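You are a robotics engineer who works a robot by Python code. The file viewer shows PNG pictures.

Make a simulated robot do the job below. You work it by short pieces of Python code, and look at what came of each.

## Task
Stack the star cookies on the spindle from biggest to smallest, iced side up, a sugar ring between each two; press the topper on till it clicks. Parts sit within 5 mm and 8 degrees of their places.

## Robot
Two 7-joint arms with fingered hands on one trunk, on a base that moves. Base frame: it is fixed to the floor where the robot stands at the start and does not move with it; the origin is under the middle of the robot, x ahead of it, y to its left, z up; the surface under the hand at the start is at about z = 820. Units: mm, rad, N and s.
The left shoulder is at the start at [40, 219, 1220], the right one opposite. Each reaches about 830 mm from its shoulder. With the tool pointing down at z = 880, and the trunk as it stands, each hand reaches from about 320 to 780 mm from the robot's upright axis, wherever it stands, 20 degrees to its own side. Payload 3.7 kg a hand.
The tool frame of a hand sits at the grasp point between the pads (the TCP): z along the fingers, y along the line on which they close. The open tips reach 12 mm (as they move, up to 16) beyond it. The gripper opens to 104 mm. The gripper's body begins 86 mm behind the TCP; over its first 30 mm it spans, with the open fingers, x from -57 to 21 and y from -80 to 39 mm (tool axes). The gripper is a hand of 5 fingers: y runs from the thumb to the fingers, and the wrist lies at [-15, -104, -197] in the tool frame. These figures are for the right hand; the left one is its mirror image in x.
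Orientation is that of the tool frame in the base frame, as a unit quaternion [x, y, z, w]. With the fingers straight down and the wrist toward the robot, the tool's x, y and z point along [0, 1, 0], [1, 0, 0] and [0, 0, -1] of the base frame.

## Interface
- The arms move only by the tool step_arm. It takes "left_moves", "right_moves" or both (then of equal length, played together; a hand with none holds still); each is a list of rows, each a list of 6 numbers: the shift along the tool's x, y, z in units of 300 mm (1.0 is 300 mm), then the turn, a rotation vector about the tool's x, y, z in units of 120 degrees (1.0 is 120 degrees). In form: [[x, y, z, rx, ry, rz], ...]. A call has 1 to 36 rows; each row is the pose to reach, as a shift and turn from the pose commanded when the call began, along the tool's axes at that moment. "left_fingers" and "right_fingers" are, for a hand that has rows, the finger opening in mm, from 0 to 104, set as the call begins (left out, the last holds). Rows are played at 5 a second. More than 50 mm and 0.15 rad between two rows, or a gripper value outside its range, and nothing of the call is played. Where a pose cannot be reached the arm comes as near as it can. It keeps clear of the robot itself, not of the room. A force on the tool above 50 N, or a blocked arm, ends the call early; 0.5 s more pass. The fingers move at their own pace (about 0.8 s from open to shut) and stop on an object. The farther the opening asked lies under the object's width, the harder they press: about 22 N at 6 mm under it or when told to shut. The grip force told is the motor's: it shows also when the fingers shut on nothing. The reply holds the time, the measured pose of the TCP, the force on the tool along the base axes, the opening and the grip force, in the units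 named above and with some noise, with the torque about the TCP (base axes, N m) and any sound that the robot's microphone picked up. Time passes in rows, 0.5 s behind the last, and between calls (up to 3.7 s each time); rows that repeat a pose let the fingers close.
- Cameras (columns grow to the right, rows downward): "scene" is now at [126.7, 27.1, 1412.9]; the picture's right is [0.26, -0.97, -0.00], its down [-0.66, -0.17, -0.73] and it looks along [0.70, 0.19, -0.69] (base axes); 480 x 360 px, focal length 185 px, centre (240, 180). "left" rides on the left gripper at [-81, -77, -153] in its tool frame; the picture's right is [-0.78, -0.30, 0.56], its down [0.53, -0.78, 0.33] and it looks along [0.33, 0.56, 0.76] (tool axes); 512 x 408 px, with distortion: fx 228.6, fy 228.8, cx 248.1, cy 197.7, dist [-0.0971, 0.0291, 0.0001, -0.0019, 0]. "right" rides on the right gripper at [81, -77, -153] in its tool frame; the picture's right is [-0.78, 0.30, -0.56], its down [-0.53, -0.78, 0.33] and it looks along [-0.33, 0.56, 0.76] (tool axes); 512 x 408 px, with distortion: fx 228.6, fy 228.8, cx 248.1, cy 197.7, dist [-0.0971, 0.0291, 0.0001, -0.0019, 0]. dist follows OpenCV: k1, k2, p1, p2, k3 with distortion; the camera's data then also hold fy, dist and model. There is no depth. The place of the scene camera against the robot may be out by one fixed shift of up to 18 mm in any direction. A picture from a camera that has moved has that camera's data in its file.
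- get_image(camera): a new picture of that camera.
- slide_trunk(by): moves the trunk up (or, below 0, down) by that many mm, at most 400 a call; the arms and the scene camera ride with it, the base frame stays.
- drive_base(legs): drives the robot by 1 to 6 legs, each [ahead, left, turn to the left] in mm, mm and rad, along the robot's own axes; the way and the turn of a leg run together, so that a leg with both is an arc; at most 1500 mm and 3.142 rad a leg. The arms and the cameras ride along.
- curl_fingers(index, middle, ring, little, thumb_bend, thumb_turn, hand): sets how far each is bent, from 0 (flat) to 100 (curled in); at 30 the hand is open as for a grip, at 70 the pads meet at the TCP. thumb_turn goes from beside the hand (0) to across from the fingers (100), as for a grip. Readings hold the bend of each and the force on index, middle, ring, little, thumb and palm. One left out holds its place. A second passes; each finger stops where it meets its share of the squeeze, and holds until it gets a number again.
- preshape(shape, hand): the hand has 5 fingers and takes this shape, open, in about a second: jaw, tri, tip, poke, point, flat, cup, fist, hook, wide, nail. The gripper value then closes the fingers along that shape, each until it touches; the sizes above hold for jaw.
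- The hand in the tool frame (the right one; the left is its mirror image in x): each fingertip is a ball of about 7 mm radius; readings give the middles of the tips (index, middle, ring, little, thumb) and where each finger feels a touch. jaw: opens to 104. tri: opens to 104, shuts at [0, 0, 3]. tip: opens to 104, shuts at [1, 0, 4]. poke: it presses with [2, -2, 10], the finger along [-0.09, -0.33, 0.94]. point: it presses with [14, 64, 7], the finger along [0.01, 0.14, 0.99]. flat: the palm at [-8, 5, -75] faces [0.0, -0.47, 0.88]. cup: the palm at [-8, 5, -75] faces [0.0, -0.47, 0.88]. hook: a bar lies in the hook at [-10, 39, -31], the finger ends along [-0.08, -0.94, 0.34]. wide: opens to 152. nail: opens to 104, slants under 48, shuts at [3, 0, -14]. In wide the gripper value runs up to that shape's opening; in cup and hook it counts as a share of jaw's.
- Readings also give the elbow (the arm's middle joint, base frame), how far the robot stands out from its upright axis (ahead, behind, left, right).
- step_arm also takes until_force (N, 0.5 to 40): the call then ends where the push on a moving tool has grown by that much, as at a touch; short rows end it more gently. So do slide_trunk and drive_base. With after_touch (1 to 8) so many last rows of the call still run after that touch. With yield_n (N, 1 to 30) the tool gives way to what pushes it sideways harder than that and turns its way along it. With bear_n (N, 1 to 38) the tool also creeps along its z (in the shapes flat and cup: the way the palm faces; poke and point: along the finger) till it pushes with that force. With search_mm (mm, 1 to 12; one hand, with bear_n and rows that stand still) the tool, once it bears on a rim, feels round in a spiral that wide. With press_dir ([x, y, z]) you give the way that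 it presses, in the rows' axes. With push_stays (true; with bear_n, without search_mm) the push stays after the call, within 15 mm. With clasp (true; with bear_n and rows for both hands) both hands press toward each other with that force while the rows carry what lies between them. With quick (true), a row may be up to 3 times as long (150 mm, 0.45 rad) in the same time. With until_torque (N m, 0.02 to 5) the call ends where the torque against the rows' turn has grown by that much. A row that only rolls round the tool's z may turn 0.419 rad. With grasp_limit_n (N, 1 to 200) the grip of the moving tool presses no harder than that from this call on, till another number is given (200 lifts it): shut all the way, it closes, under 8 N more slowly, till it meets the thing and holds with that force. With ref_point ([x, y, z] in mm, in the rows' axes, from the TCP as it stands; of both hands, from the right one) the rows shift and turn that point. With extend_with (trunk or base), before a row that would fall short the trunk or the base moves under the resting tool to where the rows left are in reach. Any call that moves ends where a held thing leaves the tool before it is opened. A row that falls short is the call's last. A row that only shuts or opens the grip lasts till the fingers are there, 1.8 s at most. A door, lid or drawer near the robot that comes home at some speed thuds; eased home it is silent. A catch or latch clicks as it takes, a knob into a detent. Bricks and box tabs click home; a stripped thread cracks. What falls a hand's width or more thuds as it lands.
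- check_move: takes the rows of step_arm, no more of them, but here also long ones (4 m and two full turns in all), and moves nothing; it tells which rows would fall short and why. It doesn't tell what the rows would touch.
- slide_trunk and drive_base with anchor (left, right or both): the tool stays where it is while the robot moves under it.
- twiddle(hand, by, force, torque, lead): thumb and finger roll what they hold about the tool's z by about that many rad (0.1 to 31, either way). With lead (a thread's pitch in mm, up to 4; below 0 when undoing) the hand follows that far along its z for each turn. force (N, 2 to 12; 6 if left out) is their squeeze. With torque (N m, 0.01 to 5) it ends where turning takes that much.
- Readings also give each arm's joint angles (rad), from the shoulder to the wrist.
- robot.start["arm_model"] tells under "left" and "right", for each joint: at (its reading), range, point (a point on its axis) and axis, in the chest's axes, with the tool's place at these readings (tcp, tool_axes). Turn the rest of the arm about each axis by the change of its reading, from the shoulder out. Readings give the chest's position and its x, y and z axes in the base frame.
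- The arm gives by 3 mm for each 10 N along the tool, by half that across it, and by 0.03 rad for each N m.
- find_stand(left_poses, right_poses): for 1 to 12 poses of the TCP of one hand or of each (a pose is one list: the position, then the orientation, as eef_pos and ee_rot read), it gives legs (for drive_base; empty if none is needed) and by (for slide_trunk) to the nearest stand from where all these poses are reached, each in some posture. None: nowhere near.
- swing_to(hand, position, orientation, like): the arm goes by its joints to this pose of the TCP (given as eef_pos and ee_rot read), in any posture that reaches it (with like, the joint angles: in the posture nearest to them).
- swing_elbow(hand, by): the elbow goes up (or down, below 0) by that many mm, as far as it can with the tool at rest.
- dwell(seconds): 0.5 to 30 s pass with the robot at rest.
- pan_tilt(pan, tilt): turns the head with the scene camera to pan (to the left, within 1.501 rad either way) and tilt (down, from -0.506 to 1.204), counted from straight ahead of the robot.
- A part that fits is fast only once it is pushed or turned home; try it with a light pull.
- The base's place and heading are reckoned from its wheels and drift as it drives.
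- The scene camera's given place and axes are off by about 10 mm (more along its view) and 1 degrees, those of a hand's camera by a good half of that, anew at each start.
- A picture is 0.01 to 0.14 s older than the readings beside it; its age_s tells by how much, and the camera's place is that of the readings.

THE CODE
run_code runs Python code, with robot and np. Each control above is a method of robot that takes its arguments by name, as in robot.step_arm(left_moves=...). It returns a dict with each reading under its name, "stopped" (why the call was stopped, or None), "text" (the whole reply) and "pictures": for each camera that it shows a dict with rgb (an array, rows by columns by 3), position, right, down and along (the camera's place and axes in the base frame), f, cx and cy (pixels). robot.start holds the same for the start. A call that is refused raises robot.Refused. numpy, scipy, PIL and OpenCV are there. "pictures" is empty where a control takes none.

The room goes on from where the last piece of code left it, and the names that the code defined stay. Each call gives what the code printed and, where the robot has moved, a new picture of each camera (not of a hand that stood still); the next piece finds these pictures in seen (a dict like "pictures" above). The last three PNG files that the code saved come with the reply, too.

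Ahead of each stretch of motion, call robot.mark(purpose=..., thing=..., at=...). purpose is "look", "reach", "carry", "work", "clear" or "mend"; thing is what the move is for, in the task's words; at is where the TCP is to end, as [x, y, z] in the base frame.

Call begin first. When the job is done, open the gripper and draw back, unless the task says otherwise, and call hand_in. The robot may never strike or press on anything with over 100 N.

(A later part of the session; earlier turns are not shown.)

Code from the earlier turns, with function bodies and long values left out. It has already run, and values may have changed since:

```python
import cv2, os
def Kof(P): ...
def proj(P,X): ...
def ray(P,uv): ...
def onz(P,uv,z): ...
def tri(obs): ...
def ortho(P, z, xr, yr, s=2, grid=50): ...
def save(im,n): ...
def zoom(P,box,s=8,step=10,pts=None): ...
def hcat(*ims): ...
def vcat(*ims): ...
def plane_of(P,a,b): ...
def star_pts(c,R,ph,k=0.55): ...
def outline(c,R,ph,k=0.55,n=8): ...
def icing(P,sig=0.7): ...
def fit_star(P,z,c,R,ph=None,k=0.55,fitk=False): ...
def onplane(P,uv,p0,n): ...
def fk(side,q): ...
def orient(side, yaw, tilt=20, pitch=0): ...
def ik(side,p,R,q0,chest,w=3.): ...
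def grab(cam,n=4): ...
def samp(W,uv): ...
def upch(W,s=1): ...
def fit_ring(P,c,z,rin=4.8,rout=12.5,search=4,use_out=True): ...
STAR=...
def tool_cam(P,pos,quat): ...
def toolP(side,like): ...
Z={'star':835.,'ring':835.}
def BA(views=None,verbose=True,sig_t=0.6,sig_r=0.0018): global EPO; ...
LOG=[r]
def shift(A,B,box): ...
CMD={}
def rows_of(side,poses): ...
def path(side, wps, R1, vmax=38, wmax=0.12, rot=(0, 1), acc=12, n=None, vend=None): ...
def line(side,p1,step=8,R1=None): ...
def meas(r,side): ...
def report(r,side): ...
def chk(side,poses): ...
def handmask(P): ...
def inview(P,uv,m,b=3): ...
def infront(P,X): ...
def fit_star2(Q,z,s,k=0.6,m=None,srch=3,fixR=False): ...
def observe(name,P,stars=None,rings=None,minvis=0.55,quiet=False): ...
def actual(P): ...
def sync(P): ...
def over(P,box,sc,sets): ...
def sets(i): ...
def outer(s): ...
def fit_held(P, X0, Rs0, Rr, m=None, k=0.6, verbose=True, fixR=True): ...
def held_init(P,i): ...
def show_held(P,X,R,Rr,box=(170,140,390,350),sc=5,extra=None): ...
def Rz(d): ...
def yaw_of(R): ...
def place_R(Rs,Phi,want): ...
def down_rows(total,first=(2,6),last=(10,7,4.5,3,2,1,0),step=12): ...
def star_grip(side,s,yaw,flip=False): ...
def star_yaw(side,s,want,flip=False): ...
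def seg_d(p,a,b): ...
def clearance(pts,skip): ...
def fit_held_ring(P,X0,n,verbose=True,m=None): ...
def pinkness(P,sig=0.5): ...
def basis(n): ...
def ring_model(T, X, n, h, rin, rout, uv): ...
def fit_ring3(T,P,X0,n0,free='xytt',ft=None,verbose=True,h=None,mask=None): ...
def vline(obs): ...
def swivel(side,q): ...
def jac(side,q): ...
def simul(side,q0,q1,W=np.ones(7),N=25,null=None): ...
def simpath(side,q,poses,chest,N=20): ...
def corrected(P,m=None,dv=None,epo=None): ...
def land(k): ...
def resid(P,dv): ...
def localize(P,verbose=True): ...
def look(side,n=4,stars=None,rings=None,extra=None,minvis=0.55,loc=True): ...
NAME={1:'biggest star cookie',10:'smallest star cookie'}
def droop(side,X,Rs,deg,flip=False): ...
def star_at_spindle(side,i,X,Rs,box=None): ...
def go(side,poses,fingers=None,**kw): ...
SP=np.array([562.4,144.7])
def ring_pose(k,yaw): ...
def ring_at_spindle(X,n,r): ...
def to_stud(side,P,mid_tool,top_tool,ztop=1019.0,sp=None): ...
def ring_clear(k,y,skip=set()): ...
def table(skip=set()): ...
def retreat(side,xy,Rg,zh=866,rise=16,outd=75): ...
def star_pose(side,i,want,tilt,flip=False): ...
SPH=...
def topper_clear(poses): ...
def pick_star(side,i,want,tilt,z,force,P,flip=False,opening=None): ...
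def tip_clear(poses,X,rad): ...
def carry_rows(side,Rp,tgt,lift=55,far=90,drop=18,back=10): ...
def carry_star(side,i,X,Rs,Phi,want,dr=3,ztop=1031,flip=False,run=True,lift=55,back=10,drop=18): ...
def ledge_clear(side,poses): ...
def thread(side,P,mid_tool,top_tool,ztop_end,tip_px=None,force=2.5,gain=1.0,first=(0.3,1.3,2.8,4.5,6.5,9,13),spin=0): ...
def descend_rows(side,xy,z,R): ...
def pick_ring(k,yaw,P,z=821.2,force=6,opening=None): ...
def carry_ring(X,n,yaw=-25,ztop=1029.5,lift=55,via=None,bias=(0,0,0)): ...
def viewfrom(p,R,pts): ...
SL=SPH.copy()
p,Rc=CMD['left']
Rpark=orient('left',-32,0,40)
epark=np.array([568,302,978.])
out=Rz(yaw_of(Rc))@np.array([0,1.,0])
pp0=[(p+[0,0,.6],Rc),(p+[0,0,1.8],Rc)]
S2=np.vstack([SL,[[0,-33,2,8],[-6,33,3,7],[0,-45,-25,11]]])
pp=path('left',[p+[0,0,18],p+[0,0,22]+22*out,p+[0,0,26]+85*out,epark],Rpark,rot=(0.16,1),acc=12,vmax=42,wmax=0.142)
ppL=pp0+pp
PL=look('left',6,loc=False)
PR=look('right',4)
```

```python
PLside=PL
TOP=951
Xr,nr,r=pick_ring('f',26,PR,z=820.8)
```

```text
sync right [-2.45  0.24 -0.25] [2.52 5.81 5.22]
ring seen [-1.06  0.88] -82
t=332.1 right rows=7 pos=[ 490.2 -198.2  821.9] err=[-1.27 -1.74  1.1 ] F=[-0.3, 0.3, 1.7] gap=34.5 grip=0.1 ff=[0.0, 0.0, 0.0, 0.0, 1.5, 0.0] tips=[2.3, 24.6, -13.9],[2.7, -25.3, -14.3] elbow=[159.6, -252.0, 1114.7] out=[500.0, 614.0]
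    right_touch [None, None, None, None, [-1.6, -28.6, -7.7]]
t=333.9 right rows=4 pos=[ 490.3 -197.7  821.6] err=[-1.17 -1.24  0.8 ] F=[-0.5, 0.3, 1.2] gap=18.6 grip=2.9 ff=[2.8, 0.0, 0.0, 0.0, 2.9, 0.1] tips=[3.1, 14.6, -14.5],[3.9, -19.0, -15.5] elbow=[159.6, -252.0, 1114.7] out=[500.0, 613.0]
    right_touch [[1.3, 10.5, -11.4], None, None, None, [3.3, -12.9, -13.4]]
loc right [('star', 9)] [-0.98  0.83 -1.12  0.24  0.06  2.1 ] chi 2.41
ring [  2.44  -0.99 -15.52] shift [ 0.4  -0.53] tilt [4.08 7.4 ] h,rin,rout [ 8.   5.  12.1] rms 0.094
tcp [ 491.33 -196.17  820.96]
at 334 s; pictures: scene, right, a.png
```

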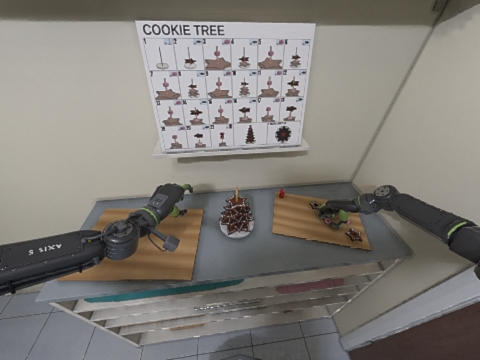

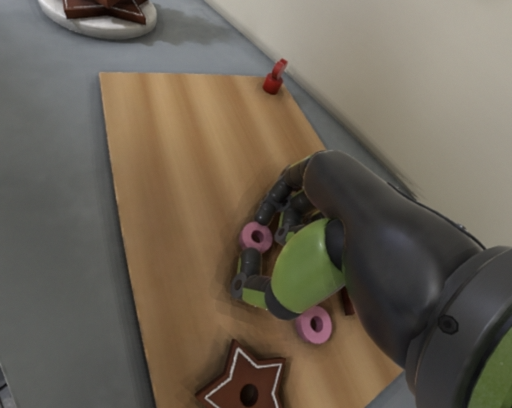

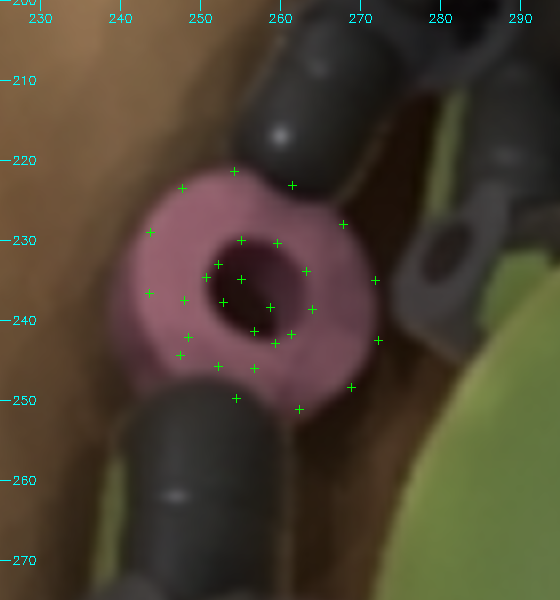

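```python
for r_ in LOG:
    if r_.get('right_shape')=='nail' and r_['right_grip_force']>1:
        print(r_['time'],r_['right_eef_pos'],r_['right_finger_gap'],r_['right_grip_force'],r_['right_finger forces'],r_['right_fingertips'][0],r_['right_fingertips'][4])
g=robot.get_image(camera='right'); print({k:v for k,v in g.items() if k not in ('pictures','text')}); print(g['text'])
```

```text
115.4 [462.8, -148.9, 821.3] 17.6 2.9 [5.6, 0.1, 0.1, 0.0, 6.4, 0.0] [2.8, 16.7, -14.0] [4.4, -17.6, -14.6]
116.9 [464.5, -149.9, 844.1] 17.0 3.0 [4.0, 0.0, 0.0, 0.0, 4.1, 0.0] [3.3, 14.4, -12.6] [4.4, -17.6, -14.6]
121.5 [564.5, 145.9, 1014.5] 16.9 2.9 [4.0, 0.0, 0.1, 0.1, 4.0, 0.1] [3.3, 14.4, -12.6] [4.4, -17.6, -14.6]
122.8 [563.5, 148.2, 1003.9] 16.9 2.9 [3.9, 0.1, 0.0, 0.0, 4.0, 0.0] [3.3, 14.4, -12.6] [4.4, -17.6, -14.6]
131.0 [563.3, 147.6, 856.0] 16.6 4.3 [4.9, 0.0, 0.1, 0.0, 5.1, 0.1] [3.3, 14.4, -12.6] [4.4, -17.6, -14.6]
161.1 [438.8, -187.1, 821.8] 19.9 5.0 [2.8, 0.1, 0.0, 0.1, 4.1, 0.1] [3.4, 11.7, -13.3] [1.8, -22.4, -14.9]
163.9 [440.2, -186.6, 843.2] 18.6 3.4 [3.6, 0.0, 0.1, 0.1, 3.6, 0.0] [2.8, 12.9, -12.6] [3.1, -21.3, -15.6]
169.1 [562.3, 145.9, 1014.4] 18.5 3.4 [3.4, 0.1, 0.0, 0.1, 3.4, 0.1] [3.2, 13.0, -13.7] [3.1, -21.3, -15.6]
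170.3 [565.8, 144.5, 1005.6] 18.5 2.4 [3.4, 0.0, 0.0, 0.1, 3.5, 0.1] [3.2, 13.0, -13.7] [3.1, -21.3, -15.6]
177.8 [565.6, 145.2, 873.4] 18.3 3.8 [3.8, 0.1, 0.0, 0.0, 3.7, 0.1] [3.3, 12.5, -12.9] [3.1, -21.3, -15.6]
209.3 [639.6, -116.5, 822.9] 17.7 2.9 [4.4, 0.0, 0.0, 0.1, 4.6, 0.0] [2.8, 16.2, -12.3] [3.0, -18.1, -14.4]
213.9 [566.6, 150.8, 1014.4] 19.2 2.6 [3.5, 0.0, 0.1, 0.0, 3.6, 0.0] [2.8, 15.2, -14.2] [1.9, -18.8, -15.0]
215.3 [563.5, 147.3, 1006.2] 19.2 2.5 [3.6, 0.1, 0.0, 0.0, 3.5, 0.0] [2.8, 15.2, -14.2] [1.9, -18.8, -15.0]
222.0 [562.2, 146.3, 893.5] 17.6 4.1 [4.1, 0.0, 0.1, 0.0, 4.4, 0.0] [2.4, 14.4, -12.9] [2.7, -18.0, -14.8]
250.6 [479.8, -74.9, 821.3] 18.7 5.6 [6.3, 0.0, 0.0, 0.0, 7.9, 0.0] [2.5, 15.2, -14.3] [2.6, -18.4, -15.5]
255.0 [565.9, 146.7, 1014.5] 18.2 3.6 [3.3, 0.0, 0.0, 0.0, 3.3, 0.1] [2.5, 15.2, -14.3] [1.7, -18.6, -14.3]
256.3 [563.3, 145.0, 1004.5] 18.2 3.3 [3.2, 0.2, 0.0, 0.0, 3.2, 0.1] [2.5, 15.2, -14.3] [1.7, -18.6, -14.3]
261.5 [562.4, 144.6, 918.0] 16.6 4.0 [4.2, 0.1, 0.1, 0.0, 4.1, 0.0] [3.2, 14.7, -13.0] [3.3, -18.4, -14.7]
263.6 [564.1, 148.2, 911.0] 17.2 3.4 [4.5, 0.0, 0.0, 0.1, 3.9, 0.1] [3.2, 14.7, -13.0] [1.4, -18.0, -15.0]
293.3 [521.6, -159.6, 821.8] 17.6 2.7 [3.8, 0.0, 0.1, 0.0, 3.7, 0.1] [2.9, 14.6, -13.4] [2.5, -19.2, -14.9]
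298.3 [563.0, 145.1, 1014.9] 16.9 6.1 [7.4, 0.1, 0.1, 0.1, 7.4, 0.0] [2.9, 14.6, -13.4] [3.2, -17.9, -15.0]
304.0 [562.3, 147.0, 927.6] 18.7 2.8 [4.4, 0.0, 0.0, 0.0, 4.3, 0.1] [3.4, 15.0, -13.3] [2.1, -19.6, -15.0]
333.9 [490.3, -197.7, 821.6] 18.6 2.9 [2.8, 0.0, 0.0, 0.0, 2.9, 0.1] [3.1, 14.6, -14.5] [3.9, -19.0, -15.5]
{'stopped': None, 'taken': ''}
taken
at 334 s; pictures: none, as the robot has not moved
```

```python
P,Xr,nr2=carry_ring(Xr,nr,bias=(-0.7,0,0))
PL=look('left',4,loc=False); save(zoom(PL,(300,20,420,140),6,10),'b.png')
```

```text
ledge 16.2 topper 139
t=340.1 right rows=26 pos=[ 566.2  147.9 1013.1] err=[ 2.55  1.68 -0.86] F=[-0.5, 0.3, 0.0] gap=18.6 grip=2.9 ff=[3.5, 0.0, 0.1, 0.1, 3.6, 0.1] tips=[3.1, 14.6, -14.5],[2.0, -19.3, -15.8] elbow=[305.5, -132.5, 1149.8] out=[501.0, 444.0]
    right_touch [[1.1, 10.1, -12.5], None, None, None, [3.3, -13.2, -13.5]]
loc right [] [0. 0. 0. 0. 0. 0.] chi 0.0
ring [  3.45  -1.39 -15.2 ] shift [-1.06 -0.39] tilt [-1.19  6.09] h,rin,rout [ 8.   5.  12.1] rms 0.053
tcp [ 567.34  145.75 1013.4 ] top [ 565.62  145.39 1028.96] mid [ 565.17  145.45 1024.98] SP [562.4 144.7] tip px [[253.74 244.03]] mid px [[254.98 238.06]]
at 340 s; pictures: scene, right, a.png, b.png
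```

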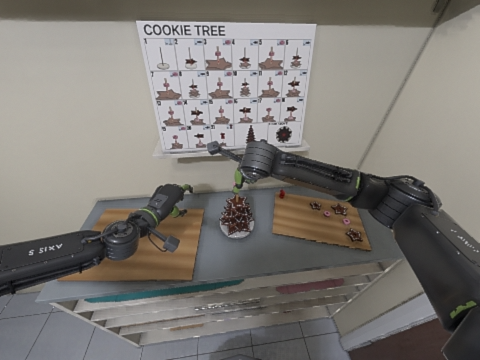

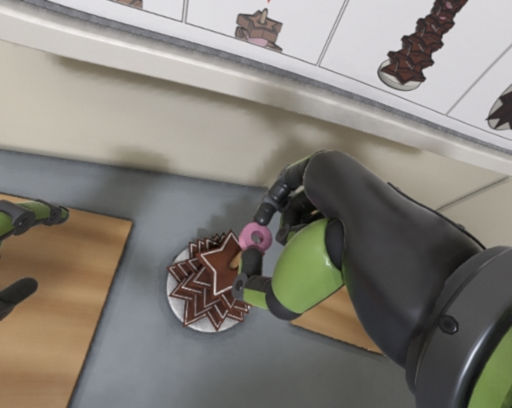

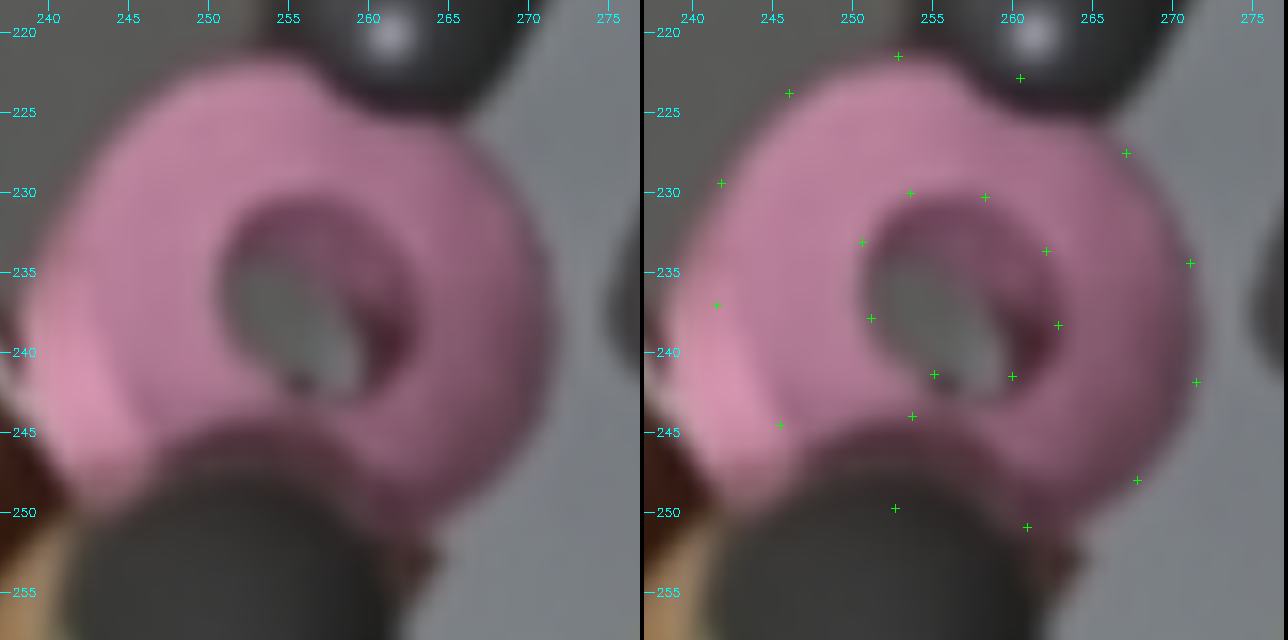

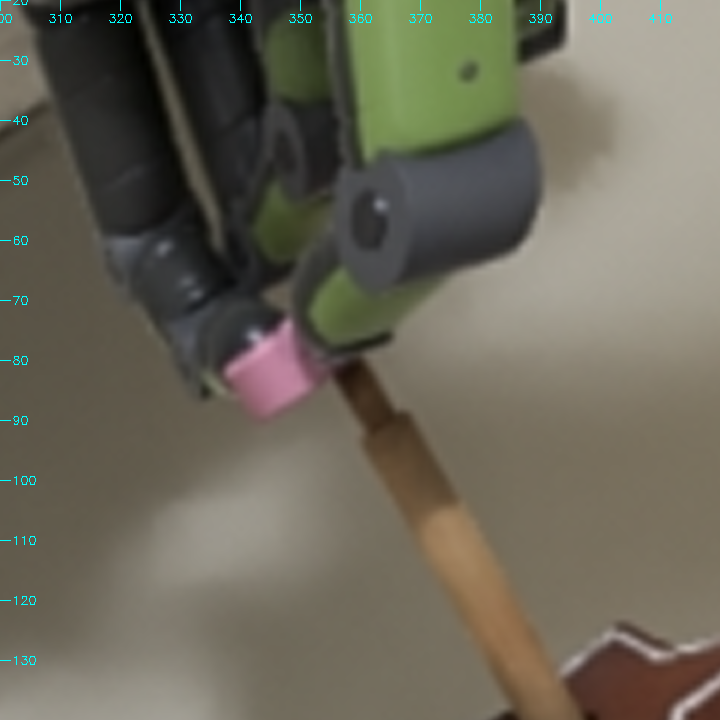

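```python
r=to_stud('right',P,Xr-4*nr2,Xr)
P,Xr,nr2=ring_at_spindle(Xr,nr2,r)
PL=look('left',4,loc=False); save(zoom(PL,(300,20,420,140),6,10),'b.png')
```

```text
sync right [ 3.68 -0.47 -0.56] [-2.56  9.58  2.87]
t=341.5 right rows=5 pos=[ 563.6  146.4 1005.7] err=[-0.97  1.41  2.25] F=[-0.4, 1.0, -0.9] gap=18.6 grip=2.7 ff=[3.4, 0.1, 0.0, 0.1, 3.4, 0.0] tips=[3.1, 14.6, -14.5],[2.0, -19.3, -15.8] elbow=[307.1, -134.4, 1142.6] out=[501.0, 446.0]
    right_touch [[0.7, 9.6, -12.6], None, None, None, [3.3, -12.8, -13.8]]
loc right [] [0. 0. 0. 0. 0. 0.] chi 0.0
ring [  3.42  -1.35 -15.21] shift [0.03 0.03] tilt [-0.36 -6.9 ] h,rin,rout [ 8.   5.  12.1] rms 0.093
tcp [ 562.61  145.7  1004.31] top [ 560.93  145.31 1019.86] mid [ 560.9   145.15 1015.87] SP [562.4 144.7] tip px [[256.89 234.25]] mid px [[255.22 237.51]]
at 342 s; pictures: scene, right, a.png, b.png
```

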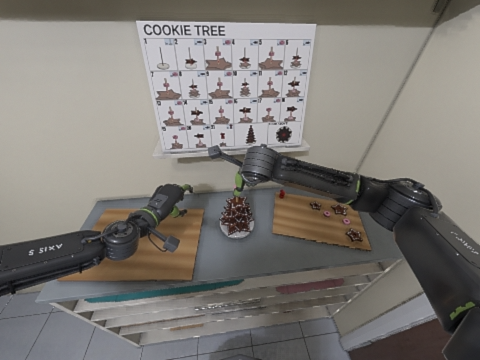

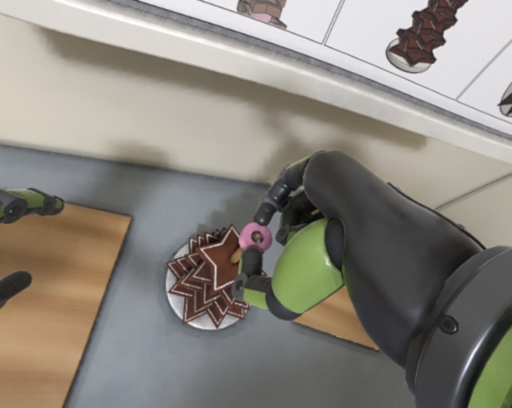

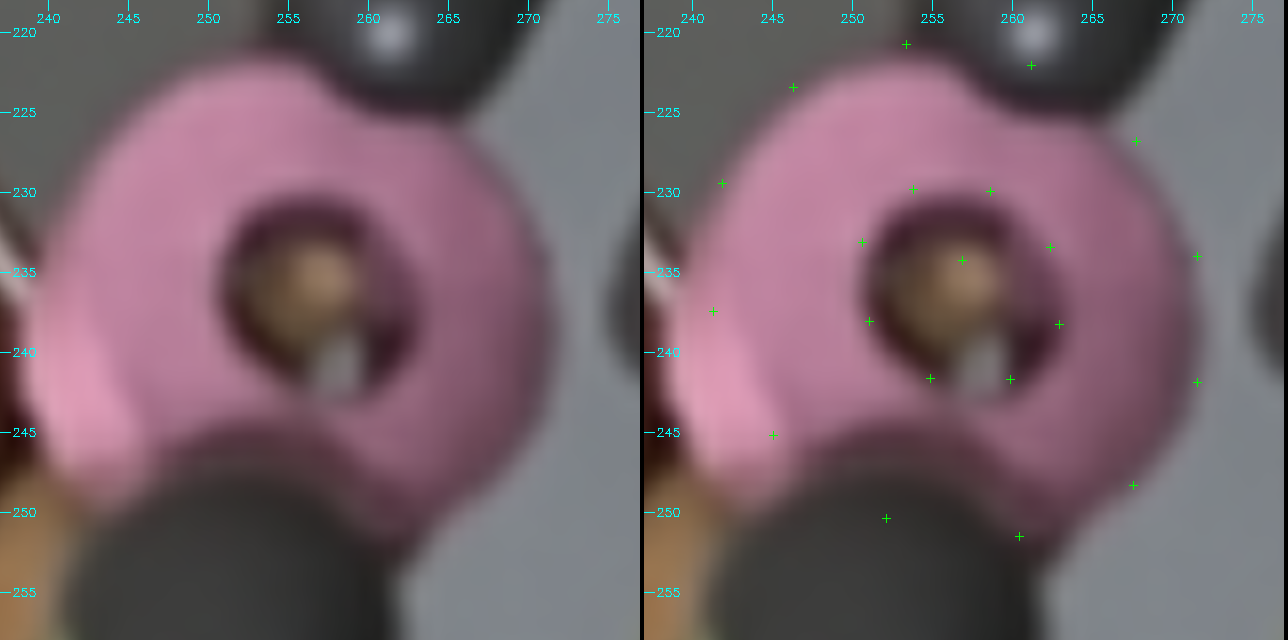

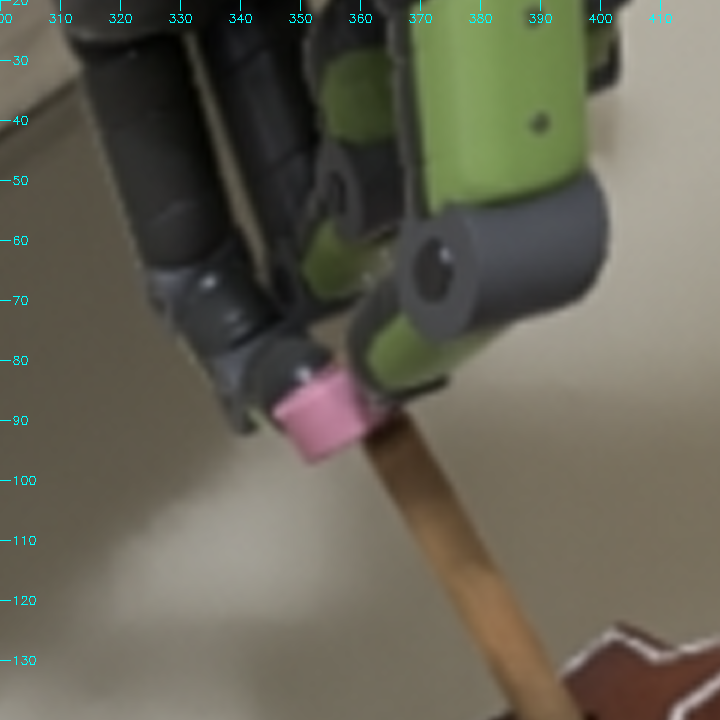

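```python
r,P=thread('right',P,Xr-4*nr2,Xr,956,tip_px=(257.2,235.0),force=2.5,gain=0.8)
PL=look('left',4,loc=False); save(zoom(PL,(330,60,450,180),6,10),'b.png')
```

```text
sync right [-1.95  0.71  0.86] [-3.25 10.19  4.12]
spindle [561.81 144.53] correction [ 0.73 -0.49] top z 1019.863434930911
t=345.8 right rows=17 pos=[561.1 144.3 945.8] err=[-2.24 -0.91  5.35] F=[-0.5, -0.1, 1.3] gap=18.2 grip=3.8 ff=[3.5, 0.0, 0.0, 0.0, 4.1, 0.0] tips=[3.0, 15.3, -13.7],[2.0, -19.3, -15.8] elbow=[293.8, -136.8, 1117.5] out=[501.0, 445.0]
    right_touch [[0.3, 10.7, -11.8], None, None, None, [3.0, -13.0, -13.6]]
   STOP stopped in row 15 (right hand): the force on the tool changed by as much as was asked; the
loc right [] [0. 0. 0. 0. 0. 0.] chi 0.0
sync right [ 2.01  1.07 -0.69] [-1.56 10.05  3.76]
top now [561.42 144.95 960.66]
at 346 s; pictures: scene, right, b.png
```

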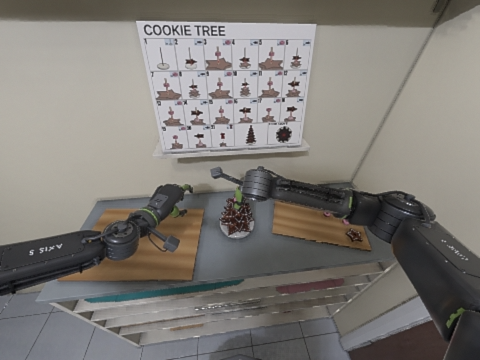

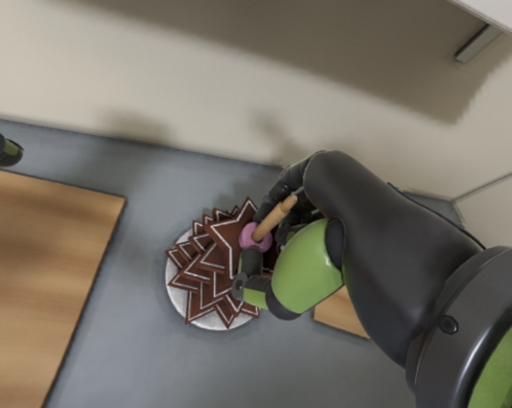

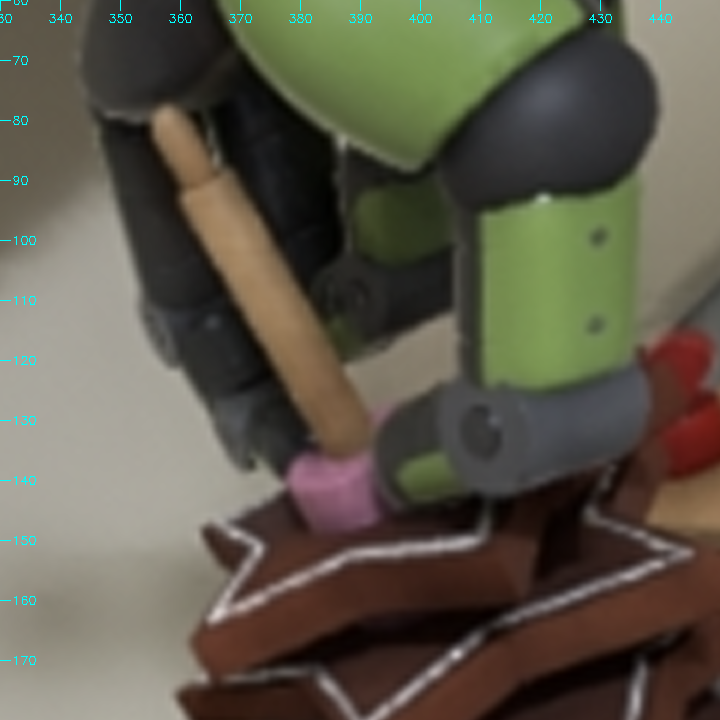

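```python
for r_ in LOG:
    for s in ('left','right'):
        if r_.get(s+'_shape')=='tip' and r_[s+'_grip_force']>1.5 and r_[s+'_finger_gap']<55 and s+'_touch' in r_ and r_['time']>40:
            print(s,r_['time'],r_[s+'_eef_pos'][2],r_[s+'_finger_gap'],r_[s+'_grip_force'],r_[s+'_fingertips'][0],r_[s+'_fingertips'][4],r_[s+'_touch'][0],r_[s+'_touch'][4])
seen_g=set()
for r_ in LOG:
    if r_.get('right_shape')=='nail':
        k=round(r_['right_finger_gap']/3)
        if k not in seen_g: seen_g.add(k); print('nail',r_['right_finger_gap'],r_['right_fingertips'],r_['right_bend'])
Pr=P; PLr=PL
save(hcat(zoom(Pr,(215,180,335,320),6,10),zoom(PLr,(340,50,460,190),6,10)),'a.png')
```

```text
right 50.8 840.9 20.0 6.2 [0.5, 16.7, 4.3] [0.9, -17.1, 2.9] [0.3, 12.5, 2.9] [-0.9, -13.8, 6.7]
right 55.5 1039.7 20.2 3.0 [0.0, 16.8, 4.0] [1.1, -16.1, 3.2] [0.2, 12.4, 3.8] [1.6, -9.0, 5.3]
right 58.1 1025.5 20.2 3.0 [-0.2, 18.0, 4.2] [-0.3, -16.5, 2.4] [-1.4, 11.4, 4.6] [-0.6, -9.8, 5.0]
right 66.5 857.5 20.1 3.1 [0.2, 16.6, 3.7] [1.9, -15.6, 2.7] [-0.3, 12.3, 4.4] [0.9, -9.8, 5.5]
right 103.8 841.5 16.9 6.1 [-0.1, 18.4, 3.9] [-0.5, -15.1, 3.2] [-1.7, 16.4, 7.6] [-2.2, -10.3, 5.4]
left 191.3 1031.2 54.5 8.1 [0.6, 31.2, 4.4] [-1.3, -39.5, 2.9] [0.8, 26.9, 4.7] [-0.9, -34.1, 2.7]
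left 198.7 901.4 53.3 7.5 [0.6, 31.2, 4.4] [-0.3, -40.4, 3.5] [-0.1, 27.0, 3.4] [1.4, -33.5, 2.8]
right 230.9 839.7 50.3 7.6 [0.5, 29.1, 4.3] [2.0, -36.7, 3.6] [-0.2, 24.0, 5.2] [-1.0, -32.7, 6.1]
right 235.2 1033.2 50.1 7.7 [0.5, 29.1, 4.3] [1.1, -35.7, 3.6] [-0.2, 24.9, 4.5] [1.1, -30.6, 3.5]
right 241.8 919.3 50.1 7.7 [0.5, 29.1, 4.3] [0.4, -35.7, 3.5] [0.1, 25.0, 4.3] [0.7, -30.8, 4.2]
left 272.1 840.6 44.8 7.2 [-0.3, 25.5, 4.4] [-1.2, -35.9, 3.5] [0.2, 19.4, 4.6] [2.7, -35.2, 7.0]
left 278.4 1035.7 45.0 6.9 [-0.3, 25.5, 4.4] [0.1, -35.0, 1.8] [0.2, 20.5, 4.3] [-0.3, -30.2, 3.9]
left 284.9 937.0 44.6 7.3 [-0.3, 25.5, 4.4] [-1.2, -35.0, 2.8] [0.5, 21.4, 3.8] [-0.9, -29.1, 3.1]
left 314.6 840.2 39.9 6.7 [0.1, 24.4, 5.1] [-0.5, -31.0, 3.0] [-0.7, 20.5, 3.7] [-0.2, -27.6, 5.5]
left 318.9 1031.2 39.5 3.2 [-0.2, 25.0, 4.2] [0.1, -31.3, 2.8] [-1.5, 20.0, 3.8] [-0.8, -25.7, 4.0]
left 324.2 955.1 39.6 2.6 [-0.2, 25.0, 4.2] [0.1, -31.3, 2.8] [-0.5, 20.0, 3.4] [-0.5, -25.1, 4.2]
nail 95.5 [[0.2, 54.4, 2.8], [-8.6, -4.0, -46.9], [-24.5, -7.3, -54.8], [-36.1, -8.5, -61.1], [-1.1, -57.3, 1.2]] [32.0, 93.0, 95.0, 96.0, 33.0, 97.0]
nail 35.7 [[2.0, 25.0, -14.0], [-8.6, -4.0, -46.9], [-24.5, -7.3, -54.8], [-36.1, -8.5, -61.1], [0.9, -25.3, -15.4]] [68.0, 93.0, 95.0, 96.0, 48.0, 100.0]
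nail 17.6 [[2.8, 16.7, -14.0], [-8.6, -4.6, -50.9], [-24.4, -6.9, -59.3], [-36.4, -8.5, -64.7], [4.4, -17.6, -14.6]] [73.0, 96.0, 97.0, 99.0, 50.0, 100.0]
nail 19.9 [[3.4, 11.7, -13.3], [-9.1, -3.3, -47.5], [-25.6, -7.4, -56.3], [-36.6, -7.9, -61.8], [1.8, -22.4, -14.9]] [74.0, 93.0, 95.0, 96.0, 50.0, 100.0]
nail 104.1 [[0.1, 58.1, 2.3], [-8.5, -4.2, -46.8], [-24.9, -6.4, -55.0], [-35.9, -7.8, -61.6], [0.0, -59.2, 2.1]] [30.0, 93.0, 95.0, 96.0, 33.0, 97.0]
nail 34.3 [[2.1, 23.4, -13.8], [-8.5, -4.2, -46.8], [-25.3, -7.0, -55.9], [-35.9, -7.8, -61.6], [1.5, -24.5, -15.4]] [68.0, 93.0, 95.0, 96.0, 49.0, 100.0]
at 346 s; pictures: a.png
```

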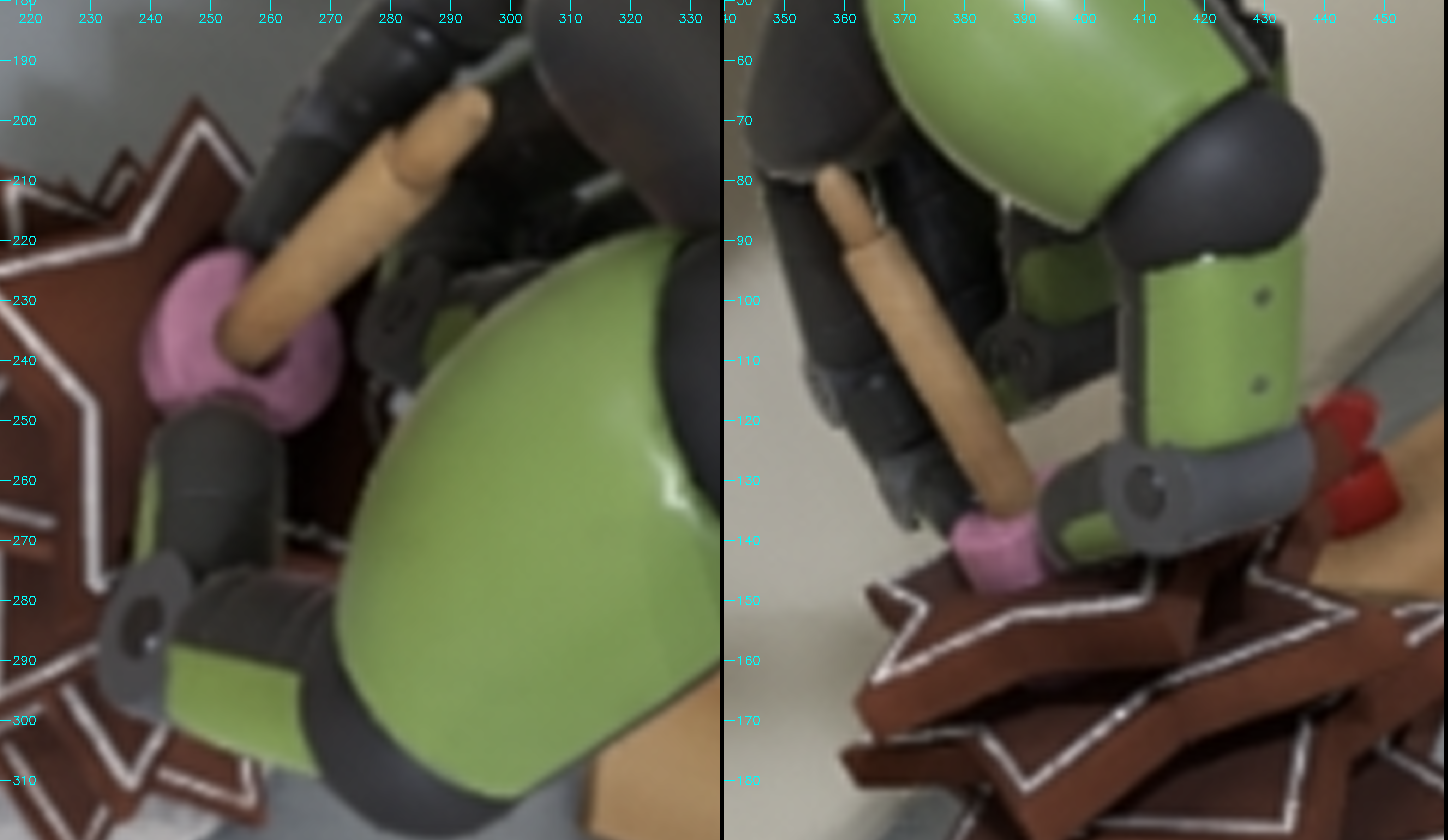

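```python
PLr['epoch']=2
QL=corrected(PLr); QR=corrected(Pr); pa,Ra=actual(Pr)
print('tip px L',proj(QL,[[*SP,1019],[*SP,1007],[*SP,959]]),'R',proj(QR,[[*SP,1019],[*SP,1007]]))
for name,a,b in [('tip',(357.3,79.5),(294,197)),('shoulder',(364.3,91.5),(285.5,206.5)),('thumb joint end',(410.3,131.8),(238.8,283.8)),('mid finger joint',(388,109),(283,231))]:
    X,e=tri([(QL,a),(QR,b)]); print(name,X,np.round(e,2),'tool',Ra.T@(X-pa))
print(LOG[-1]['right_fingertips'])
```

```text
tip px L [[356.54  80.77]
 [363.4   92.38]
 [388.48 136.31]] R [[293.78 197.18]
 [284.05 207.07]]
tip [ 561.82  144.57 1019.56] [0.5 0.5] tool [ 20.16  -0.82 -71.68]
shoulder [ 562.56  143.51 1007.05] [0.3 0.3] tool [ 15.93   0.3  -59.89]
thumb joint end [526.73 163.7  967.45] [0.72 0.72] tool [  7.74 -40.71 -21.01]
mid finger joint [557.66 133.89 980.95] [0.19 0.19] tool [ -1.89  -0.12 -37.98]
[[3.0, 15.3, -13.7], [-8.9, -3.5, -53.5], [-24.6, -6.0, -60.8], [-36.3, -6.7, -67.0], [2.0, -19.3, -15.8]]
at 346 s; pictures: none, as the robot has not moved
```

```python
print(LOG[-1]['right_joint angles'])
am=robot.start['arm_model']['right']
print([j['range'] for j in am['joints']] if 'joints' in am else am)
for yaw,tilt in ((-55.5,12),(-55.5,17),(-55.5,22),(-19.5,20)):
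    R=orient('right',yaw,tilt,0.2); off=Rz(yaw)@np.array([0,-8. if yaw<-30 else 8,0])
    pp=[(np.array([*SP,z])+off,R) for z in (1000,1045,1033,1000,970)]
    print(yaw,tilt,'ledge',[ledge_clear('right',[q]) for q in pp]); chk('right',pp)
for r_ in LOG:
    if 228<r_['time']<245: print(r_['time'],r_['right_eef_pos'],r_['right_joint angles'])
```

```text
[1.161, 0.579, -1.33, 1.777, 0.579, -1.398, 1.703]
{'at': [0.54227, 0.37106, 0.16458, 2.0539, 0.41731, -1.97292, 0.0363], 'range': [[-1.15192, 2.96706], [-0.40143, 2.56563], [-2.56563, 2.56563], [0.03491, 2.51327], [-2.86234, 2.86234], [-2.00713, 2.00713], [-3.00197, 3.00197]], 'point': [[37.1, -150.5, 0.7], [37.1, -219.0, 0.7], [83.1, -253.5, -75.1], [206.5, -337.1, -240.9], [269.1, -341.8, -168.4], [367.8, -335.2, 4.4], [401.0, -335.2, -39.4]], 'axis': [[0.0, -1.0, 0.0001], [-0.8553, -0.0001, -0.5182], [0.4829, -0.3628, -0.797], [-0.3255, -0.9193, 0.2212], [0.4956, 0.0333, 0.8679], [0.0288, -0.9993, 0.0219], [0.6048, 0.0, -0.7964]], 'slides': [False, False, False, False, False, False, False], 'tcp': [472.9, -320.2, -192.5], 'tool_axes': [[0.0, 1.0, 0.0], [1.0, 0.0, 0.0037], [0.0037, 0.0, -1.0]]}
-55.5 12 ledge [np.float64(36.0), np.float64(27.5), np.float64(29.7), np.float64(36.0), np.float64(36.0)]
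5 every row is in reach
right fingertips at the last pose, as now bent (base frame): [[563.0, 127.0, 984.0], [537.0, 131.0, 1021.0], [521.0, 123.0, 1025.0], [510.0, 118.0, 1029.0], [543.0, 155.0, 985.0]]
-55.5 17 ledge [np.float64(47.3), np.float64(30.3), np.float64(33.7), np.float64(47.3), np.float64(47.3)]
5 every row is in reach
right fingertips at the last pose, as now bent (base frame): [[562.0, 127.0, 984.0], [533.0, 128.0, 1019.0], [518.0, 120.0, 1021.0], [506.0, 115.0, 1024.0], [542.0, 154.0, 985.0]]
-55.5 22 ledge [np.float64(53.1), np.float64(32.6), np.float64(37.6), np.float64(53.1), np.float64(58.9)]
5 every row is in reach
right fingertips at the last pose, as now bent (base frame): [[561.0, 126.0, 983.0], [530.0, 126.0, 1017.0], [514.0, 118.0, 1018.0], [503.0, 112.0, 1019.0], [541.0, 153.0, 985.0]]
-19.5 20 ledge [np.float64(25.6), np.float64(3.7), np.float64(10.2), np.float64(25.6), np.float64(46.3)]
5 every row is in reach
right fingertips at the last pose, as now bent (base frame): [[577.0, 145.0, 983.0], [552.0, 127.0, 1018.0], [545.0, 112.0, 1019.0], [539.0, 101.0, 1021.0], [545.0, 155.0, 985.0]]
229.2 [545.4, -92.6, 840.4] [0.616, 1.031, -0.906, 1.566, 0.845, -0.691, 0.974]
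230.9 [544.5, -91.6, 839.7] [0.618, 1.031, -0.906, 1.566, 0.848, -0.691, 0.972]
235.2 [558.8, 129.4, 1033.2] [1.098, 0.597, -0.97, 1.855, 0.686, -1.545, 1.47]
241.8 [560.0, 130.6, 919.3] [0.89, 0.616, -1.054, 1.77, 0.524, -1.264, 1.456]
at 346 s; pictures: scene
```

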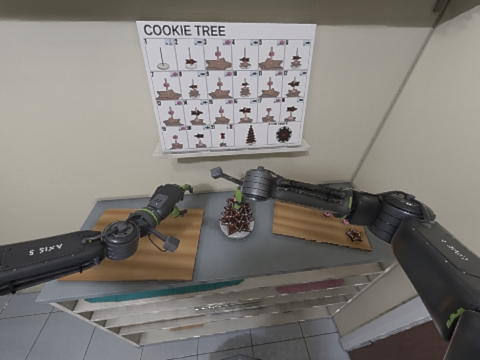

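```python
xy,Rg,g=star_pose('right',8,-41,15); print(xy,yaw_of(Rg),g)
pp=retreat('right',xy,Rg,zh=868)
print('ledge',ledge_clear('right',pp),'topper',topper_clear(pp))
robot.mark(purpose='clear',thing='sugar ring',at=[*xy,868])
r=go('right',pp,fingers=36)
robot.mark(purpose='reach',thing=NAME[8],at=[*xy,838.5])
r=robot.preshape(shape='tip',hand='right'); LOG.append(r); print(r['right_eef_pos'],r['right_finger_gap'],r['right_contact_force'],r['stopped'])
P=look('right',4)
PL=look('left',4,loc=False); save(zoom(PL,(330,60,450,180),6,10),'b.png')
s=STAR[8]; o=outline(s[:2],s[2],s[3],0.6,3)
save(over(P,(180,170,340,330),5,[(np.c_[o,np.full(len(o),Z['star'])],(0,255,0))]),'a.png')
```

```text
[ 532.67 -290.82] -41.609684512759515 39.41439201465663
ledge 53.8 topper 116.29875710932433
t=352.1 right rows=23 pos=[ 530.5 -290.9  867.1] err=[-2.17 -0.08 -0.9 ] F=[0.7, 0.0, 0.7] gap=35.5 grip=0.1 ff=[0.0, 0.1, 0.1, 0.1, 0.1, 0.0] tips=[2.0, 25.8, -13.6],[0.7, -26.2, -15.4] elbow=[134.3, -272.5, 1160.6] out=[500.0, 609.0]
[530.7, -290.7, 867.1] 98.1 [-0.3, 0.6, 0.1] None
loc right [('star', 8), ('star', 10), ('ring', 'g')] [-0.42  0.3   0.12 -0.09  0.2   0.45] chi 0.76
at 353 s; pictures: scene, right, b.png, a.png
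```

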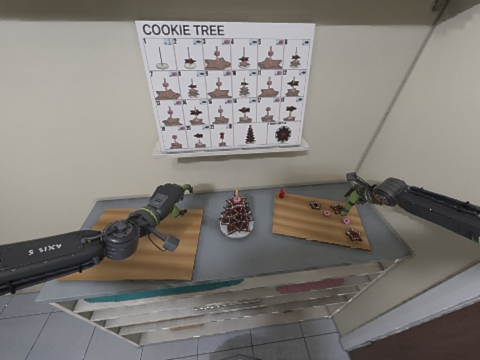

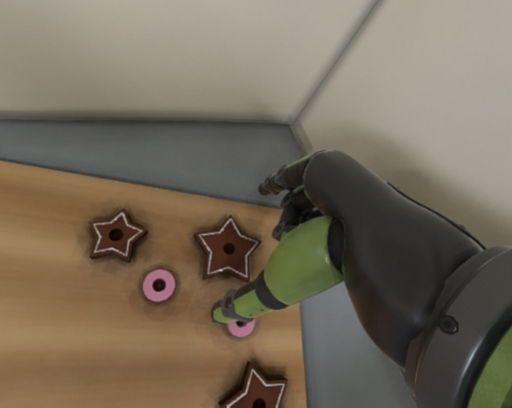

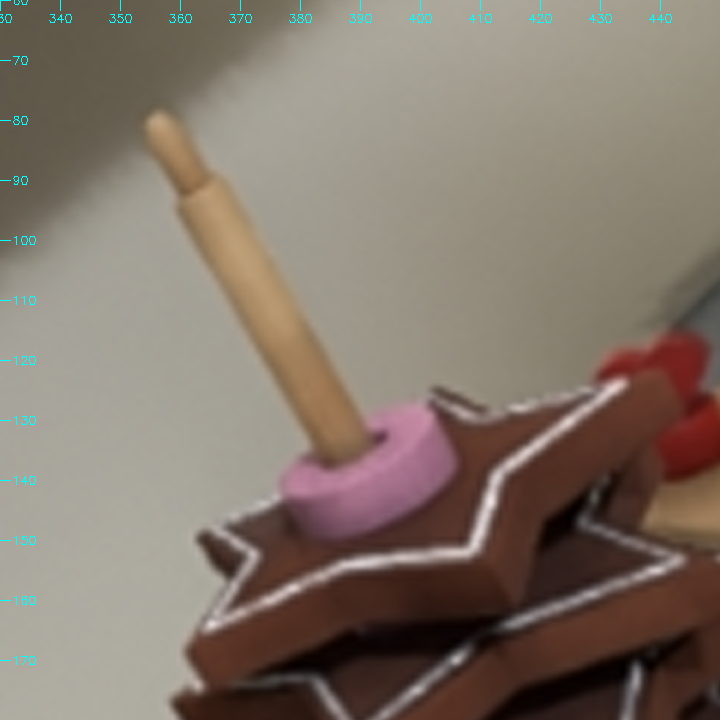

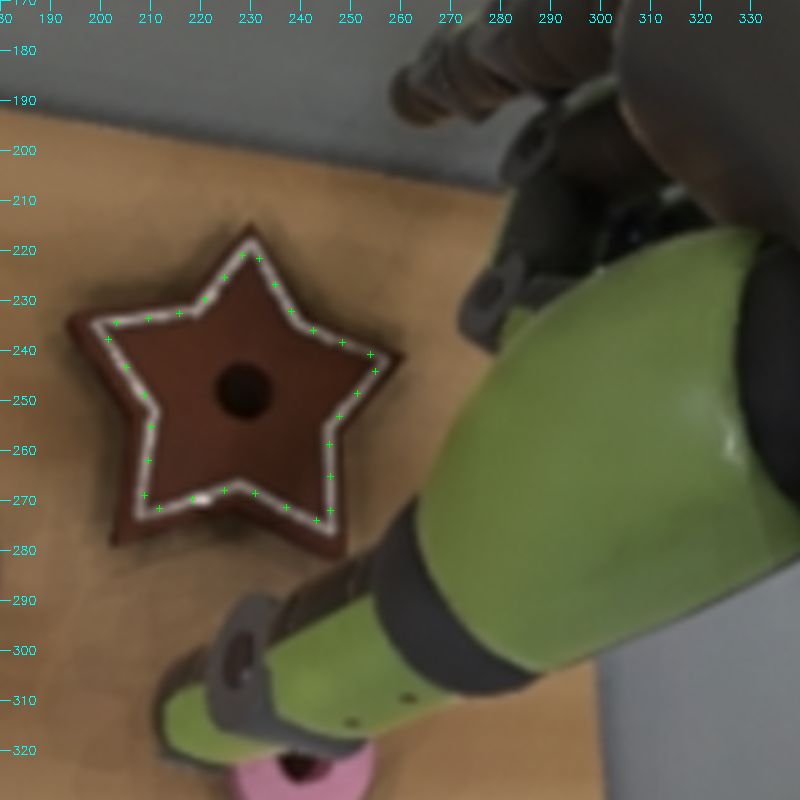

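```python
X8,Rs8,r=pick_star('right',8,-41,15,838.2,7,P,opening=49)
```

```text
sync right [ 0.37  1.05 -0.34] [-2.18 11.97  0.21]
t=354.9 right rows=7 pos=[ 531.5 -292.1  839.8] err=[-1.17 -1.28  1.6 ] F=[1.2, -0.4, 2.5] gap=48.5 grip=0.0 ff=[0.4, 0.1, 0.0, 0.1, 2.2, 0.0] tips=[0.5, 30.9, 4.0],[1.4, -31.2, 3.3] elbow=[142.3, -267.8, 1148.1] out=[499.0, 611.0]
    right_touch [[-5.3, 34.4, 11.3], None, None, None, [-5.4, -33.1, 11.7]]
t=356.4 right rows=5 pos=[ 531.1 -291.   838.8] err=[-1.57 -0.18  0.6 ] F=[-0.1, 1.7, 3.9] gap=35.6 grip=7.0 ff=[5.1, 0.1, 0.0, 0.1, 8.6, 0.0] tips=[-0.2, 23.1, 4.3],[-0.2, -25.8, 3.3] elbow=[138.9, -269.2, 1149.2] out=[500.0, 610.0]
    right_touch [[0.9, 17.9, 3.9], None, None, None, [-1.6, -24.2, 6.8]]
loc right [('star', 10), ('ring', 'g')] [ 0.27  0.47 -0.48 -0.09  0.06 -0.06] chi 0.89
held [ 9.32 -2.31  4.79] shift [0.9  0.86 0.46] rot deg [-0.31 -0.18  0.08] -29.5 0.88
tcp [ 532.46 -290.27  839.7 ]
at 356 s; pictures: scene, right, a.png
```

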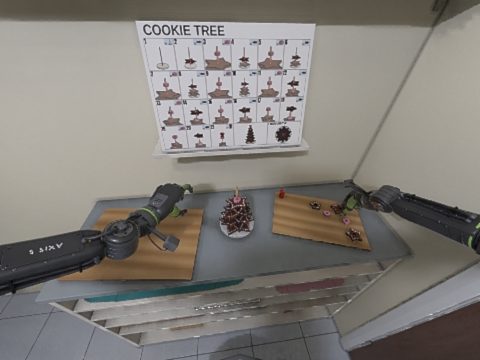

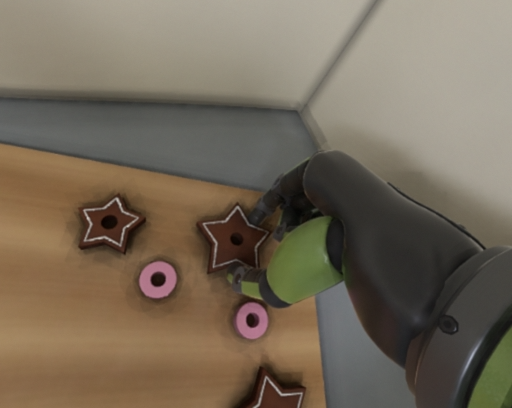

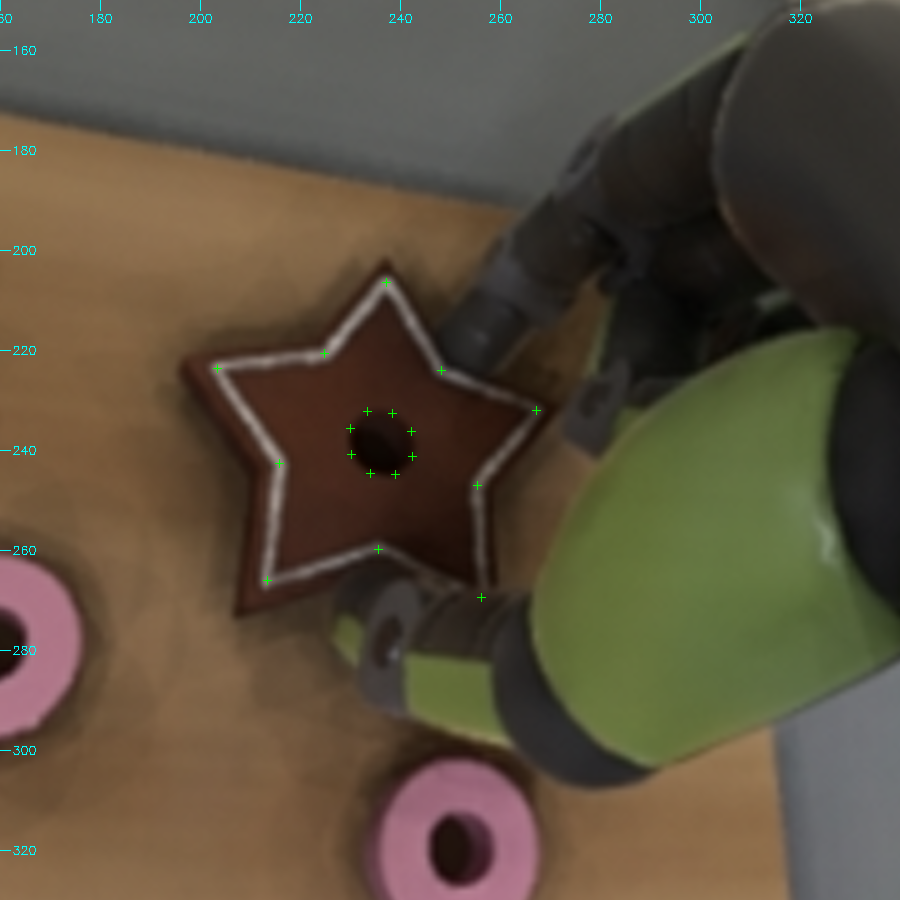

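```python
P,X8,Rs8=carry_star('right',8,X8,Rs8,34.5,-55,dr=1,ztop=1031,back=20,drop=16)
PL=look('left',4,loc=False); save(zoom(PL,(300,20,420,140),6,10),'b.png')
print(LOG[-1]['right_joint angles'])
```

```text
yaw -55.598148794885674 ledge 30.0 over tip 15.1
t=362.4 right rows=24 pos=[ 554.3  135.2 1034.6] err=[-0.92 -1.76  1.37] F=[0.3, 1.3, 0.2] gap=34.5 grip=3.2 ff=[3.1, 0.0, 0.0, 0.0, 3.1, 0.0] tips=[-0.2, 23.1, 4.3],[1.3, -27.4, 3.2] elbow=[335.7, -94.1, 1208.2] out=[501.0, 396.0]
    right_touch [[0.8, 17.8, 3.7], None, None, None, [0.3, -21.7, 4.5]]
loc right [] [0. 0. 0. 0. 0. 0.] chi 0.0
held [ 9.27 -1.7   6.14] shift [ 0.29 -0.6  -1.15] rot deg [-0.24  0.9  -0.64] -28.7 0.91
tcp [ 554.02  135.68 1034.17] hole [ 561.74  143.13 1030.86] mid [ 561.64  143.09 1026.86] normal [ 1.36  0.66 57.28] phase 33.70069351425179 SP [562.4 144.7]
tip px [[229.87 242.69]]
[1.515, 0.436, -1.497, 1.723, 0.867, -1.827, 2.238]
at 362 s; pictures: scene, right, a.png, b.png
```

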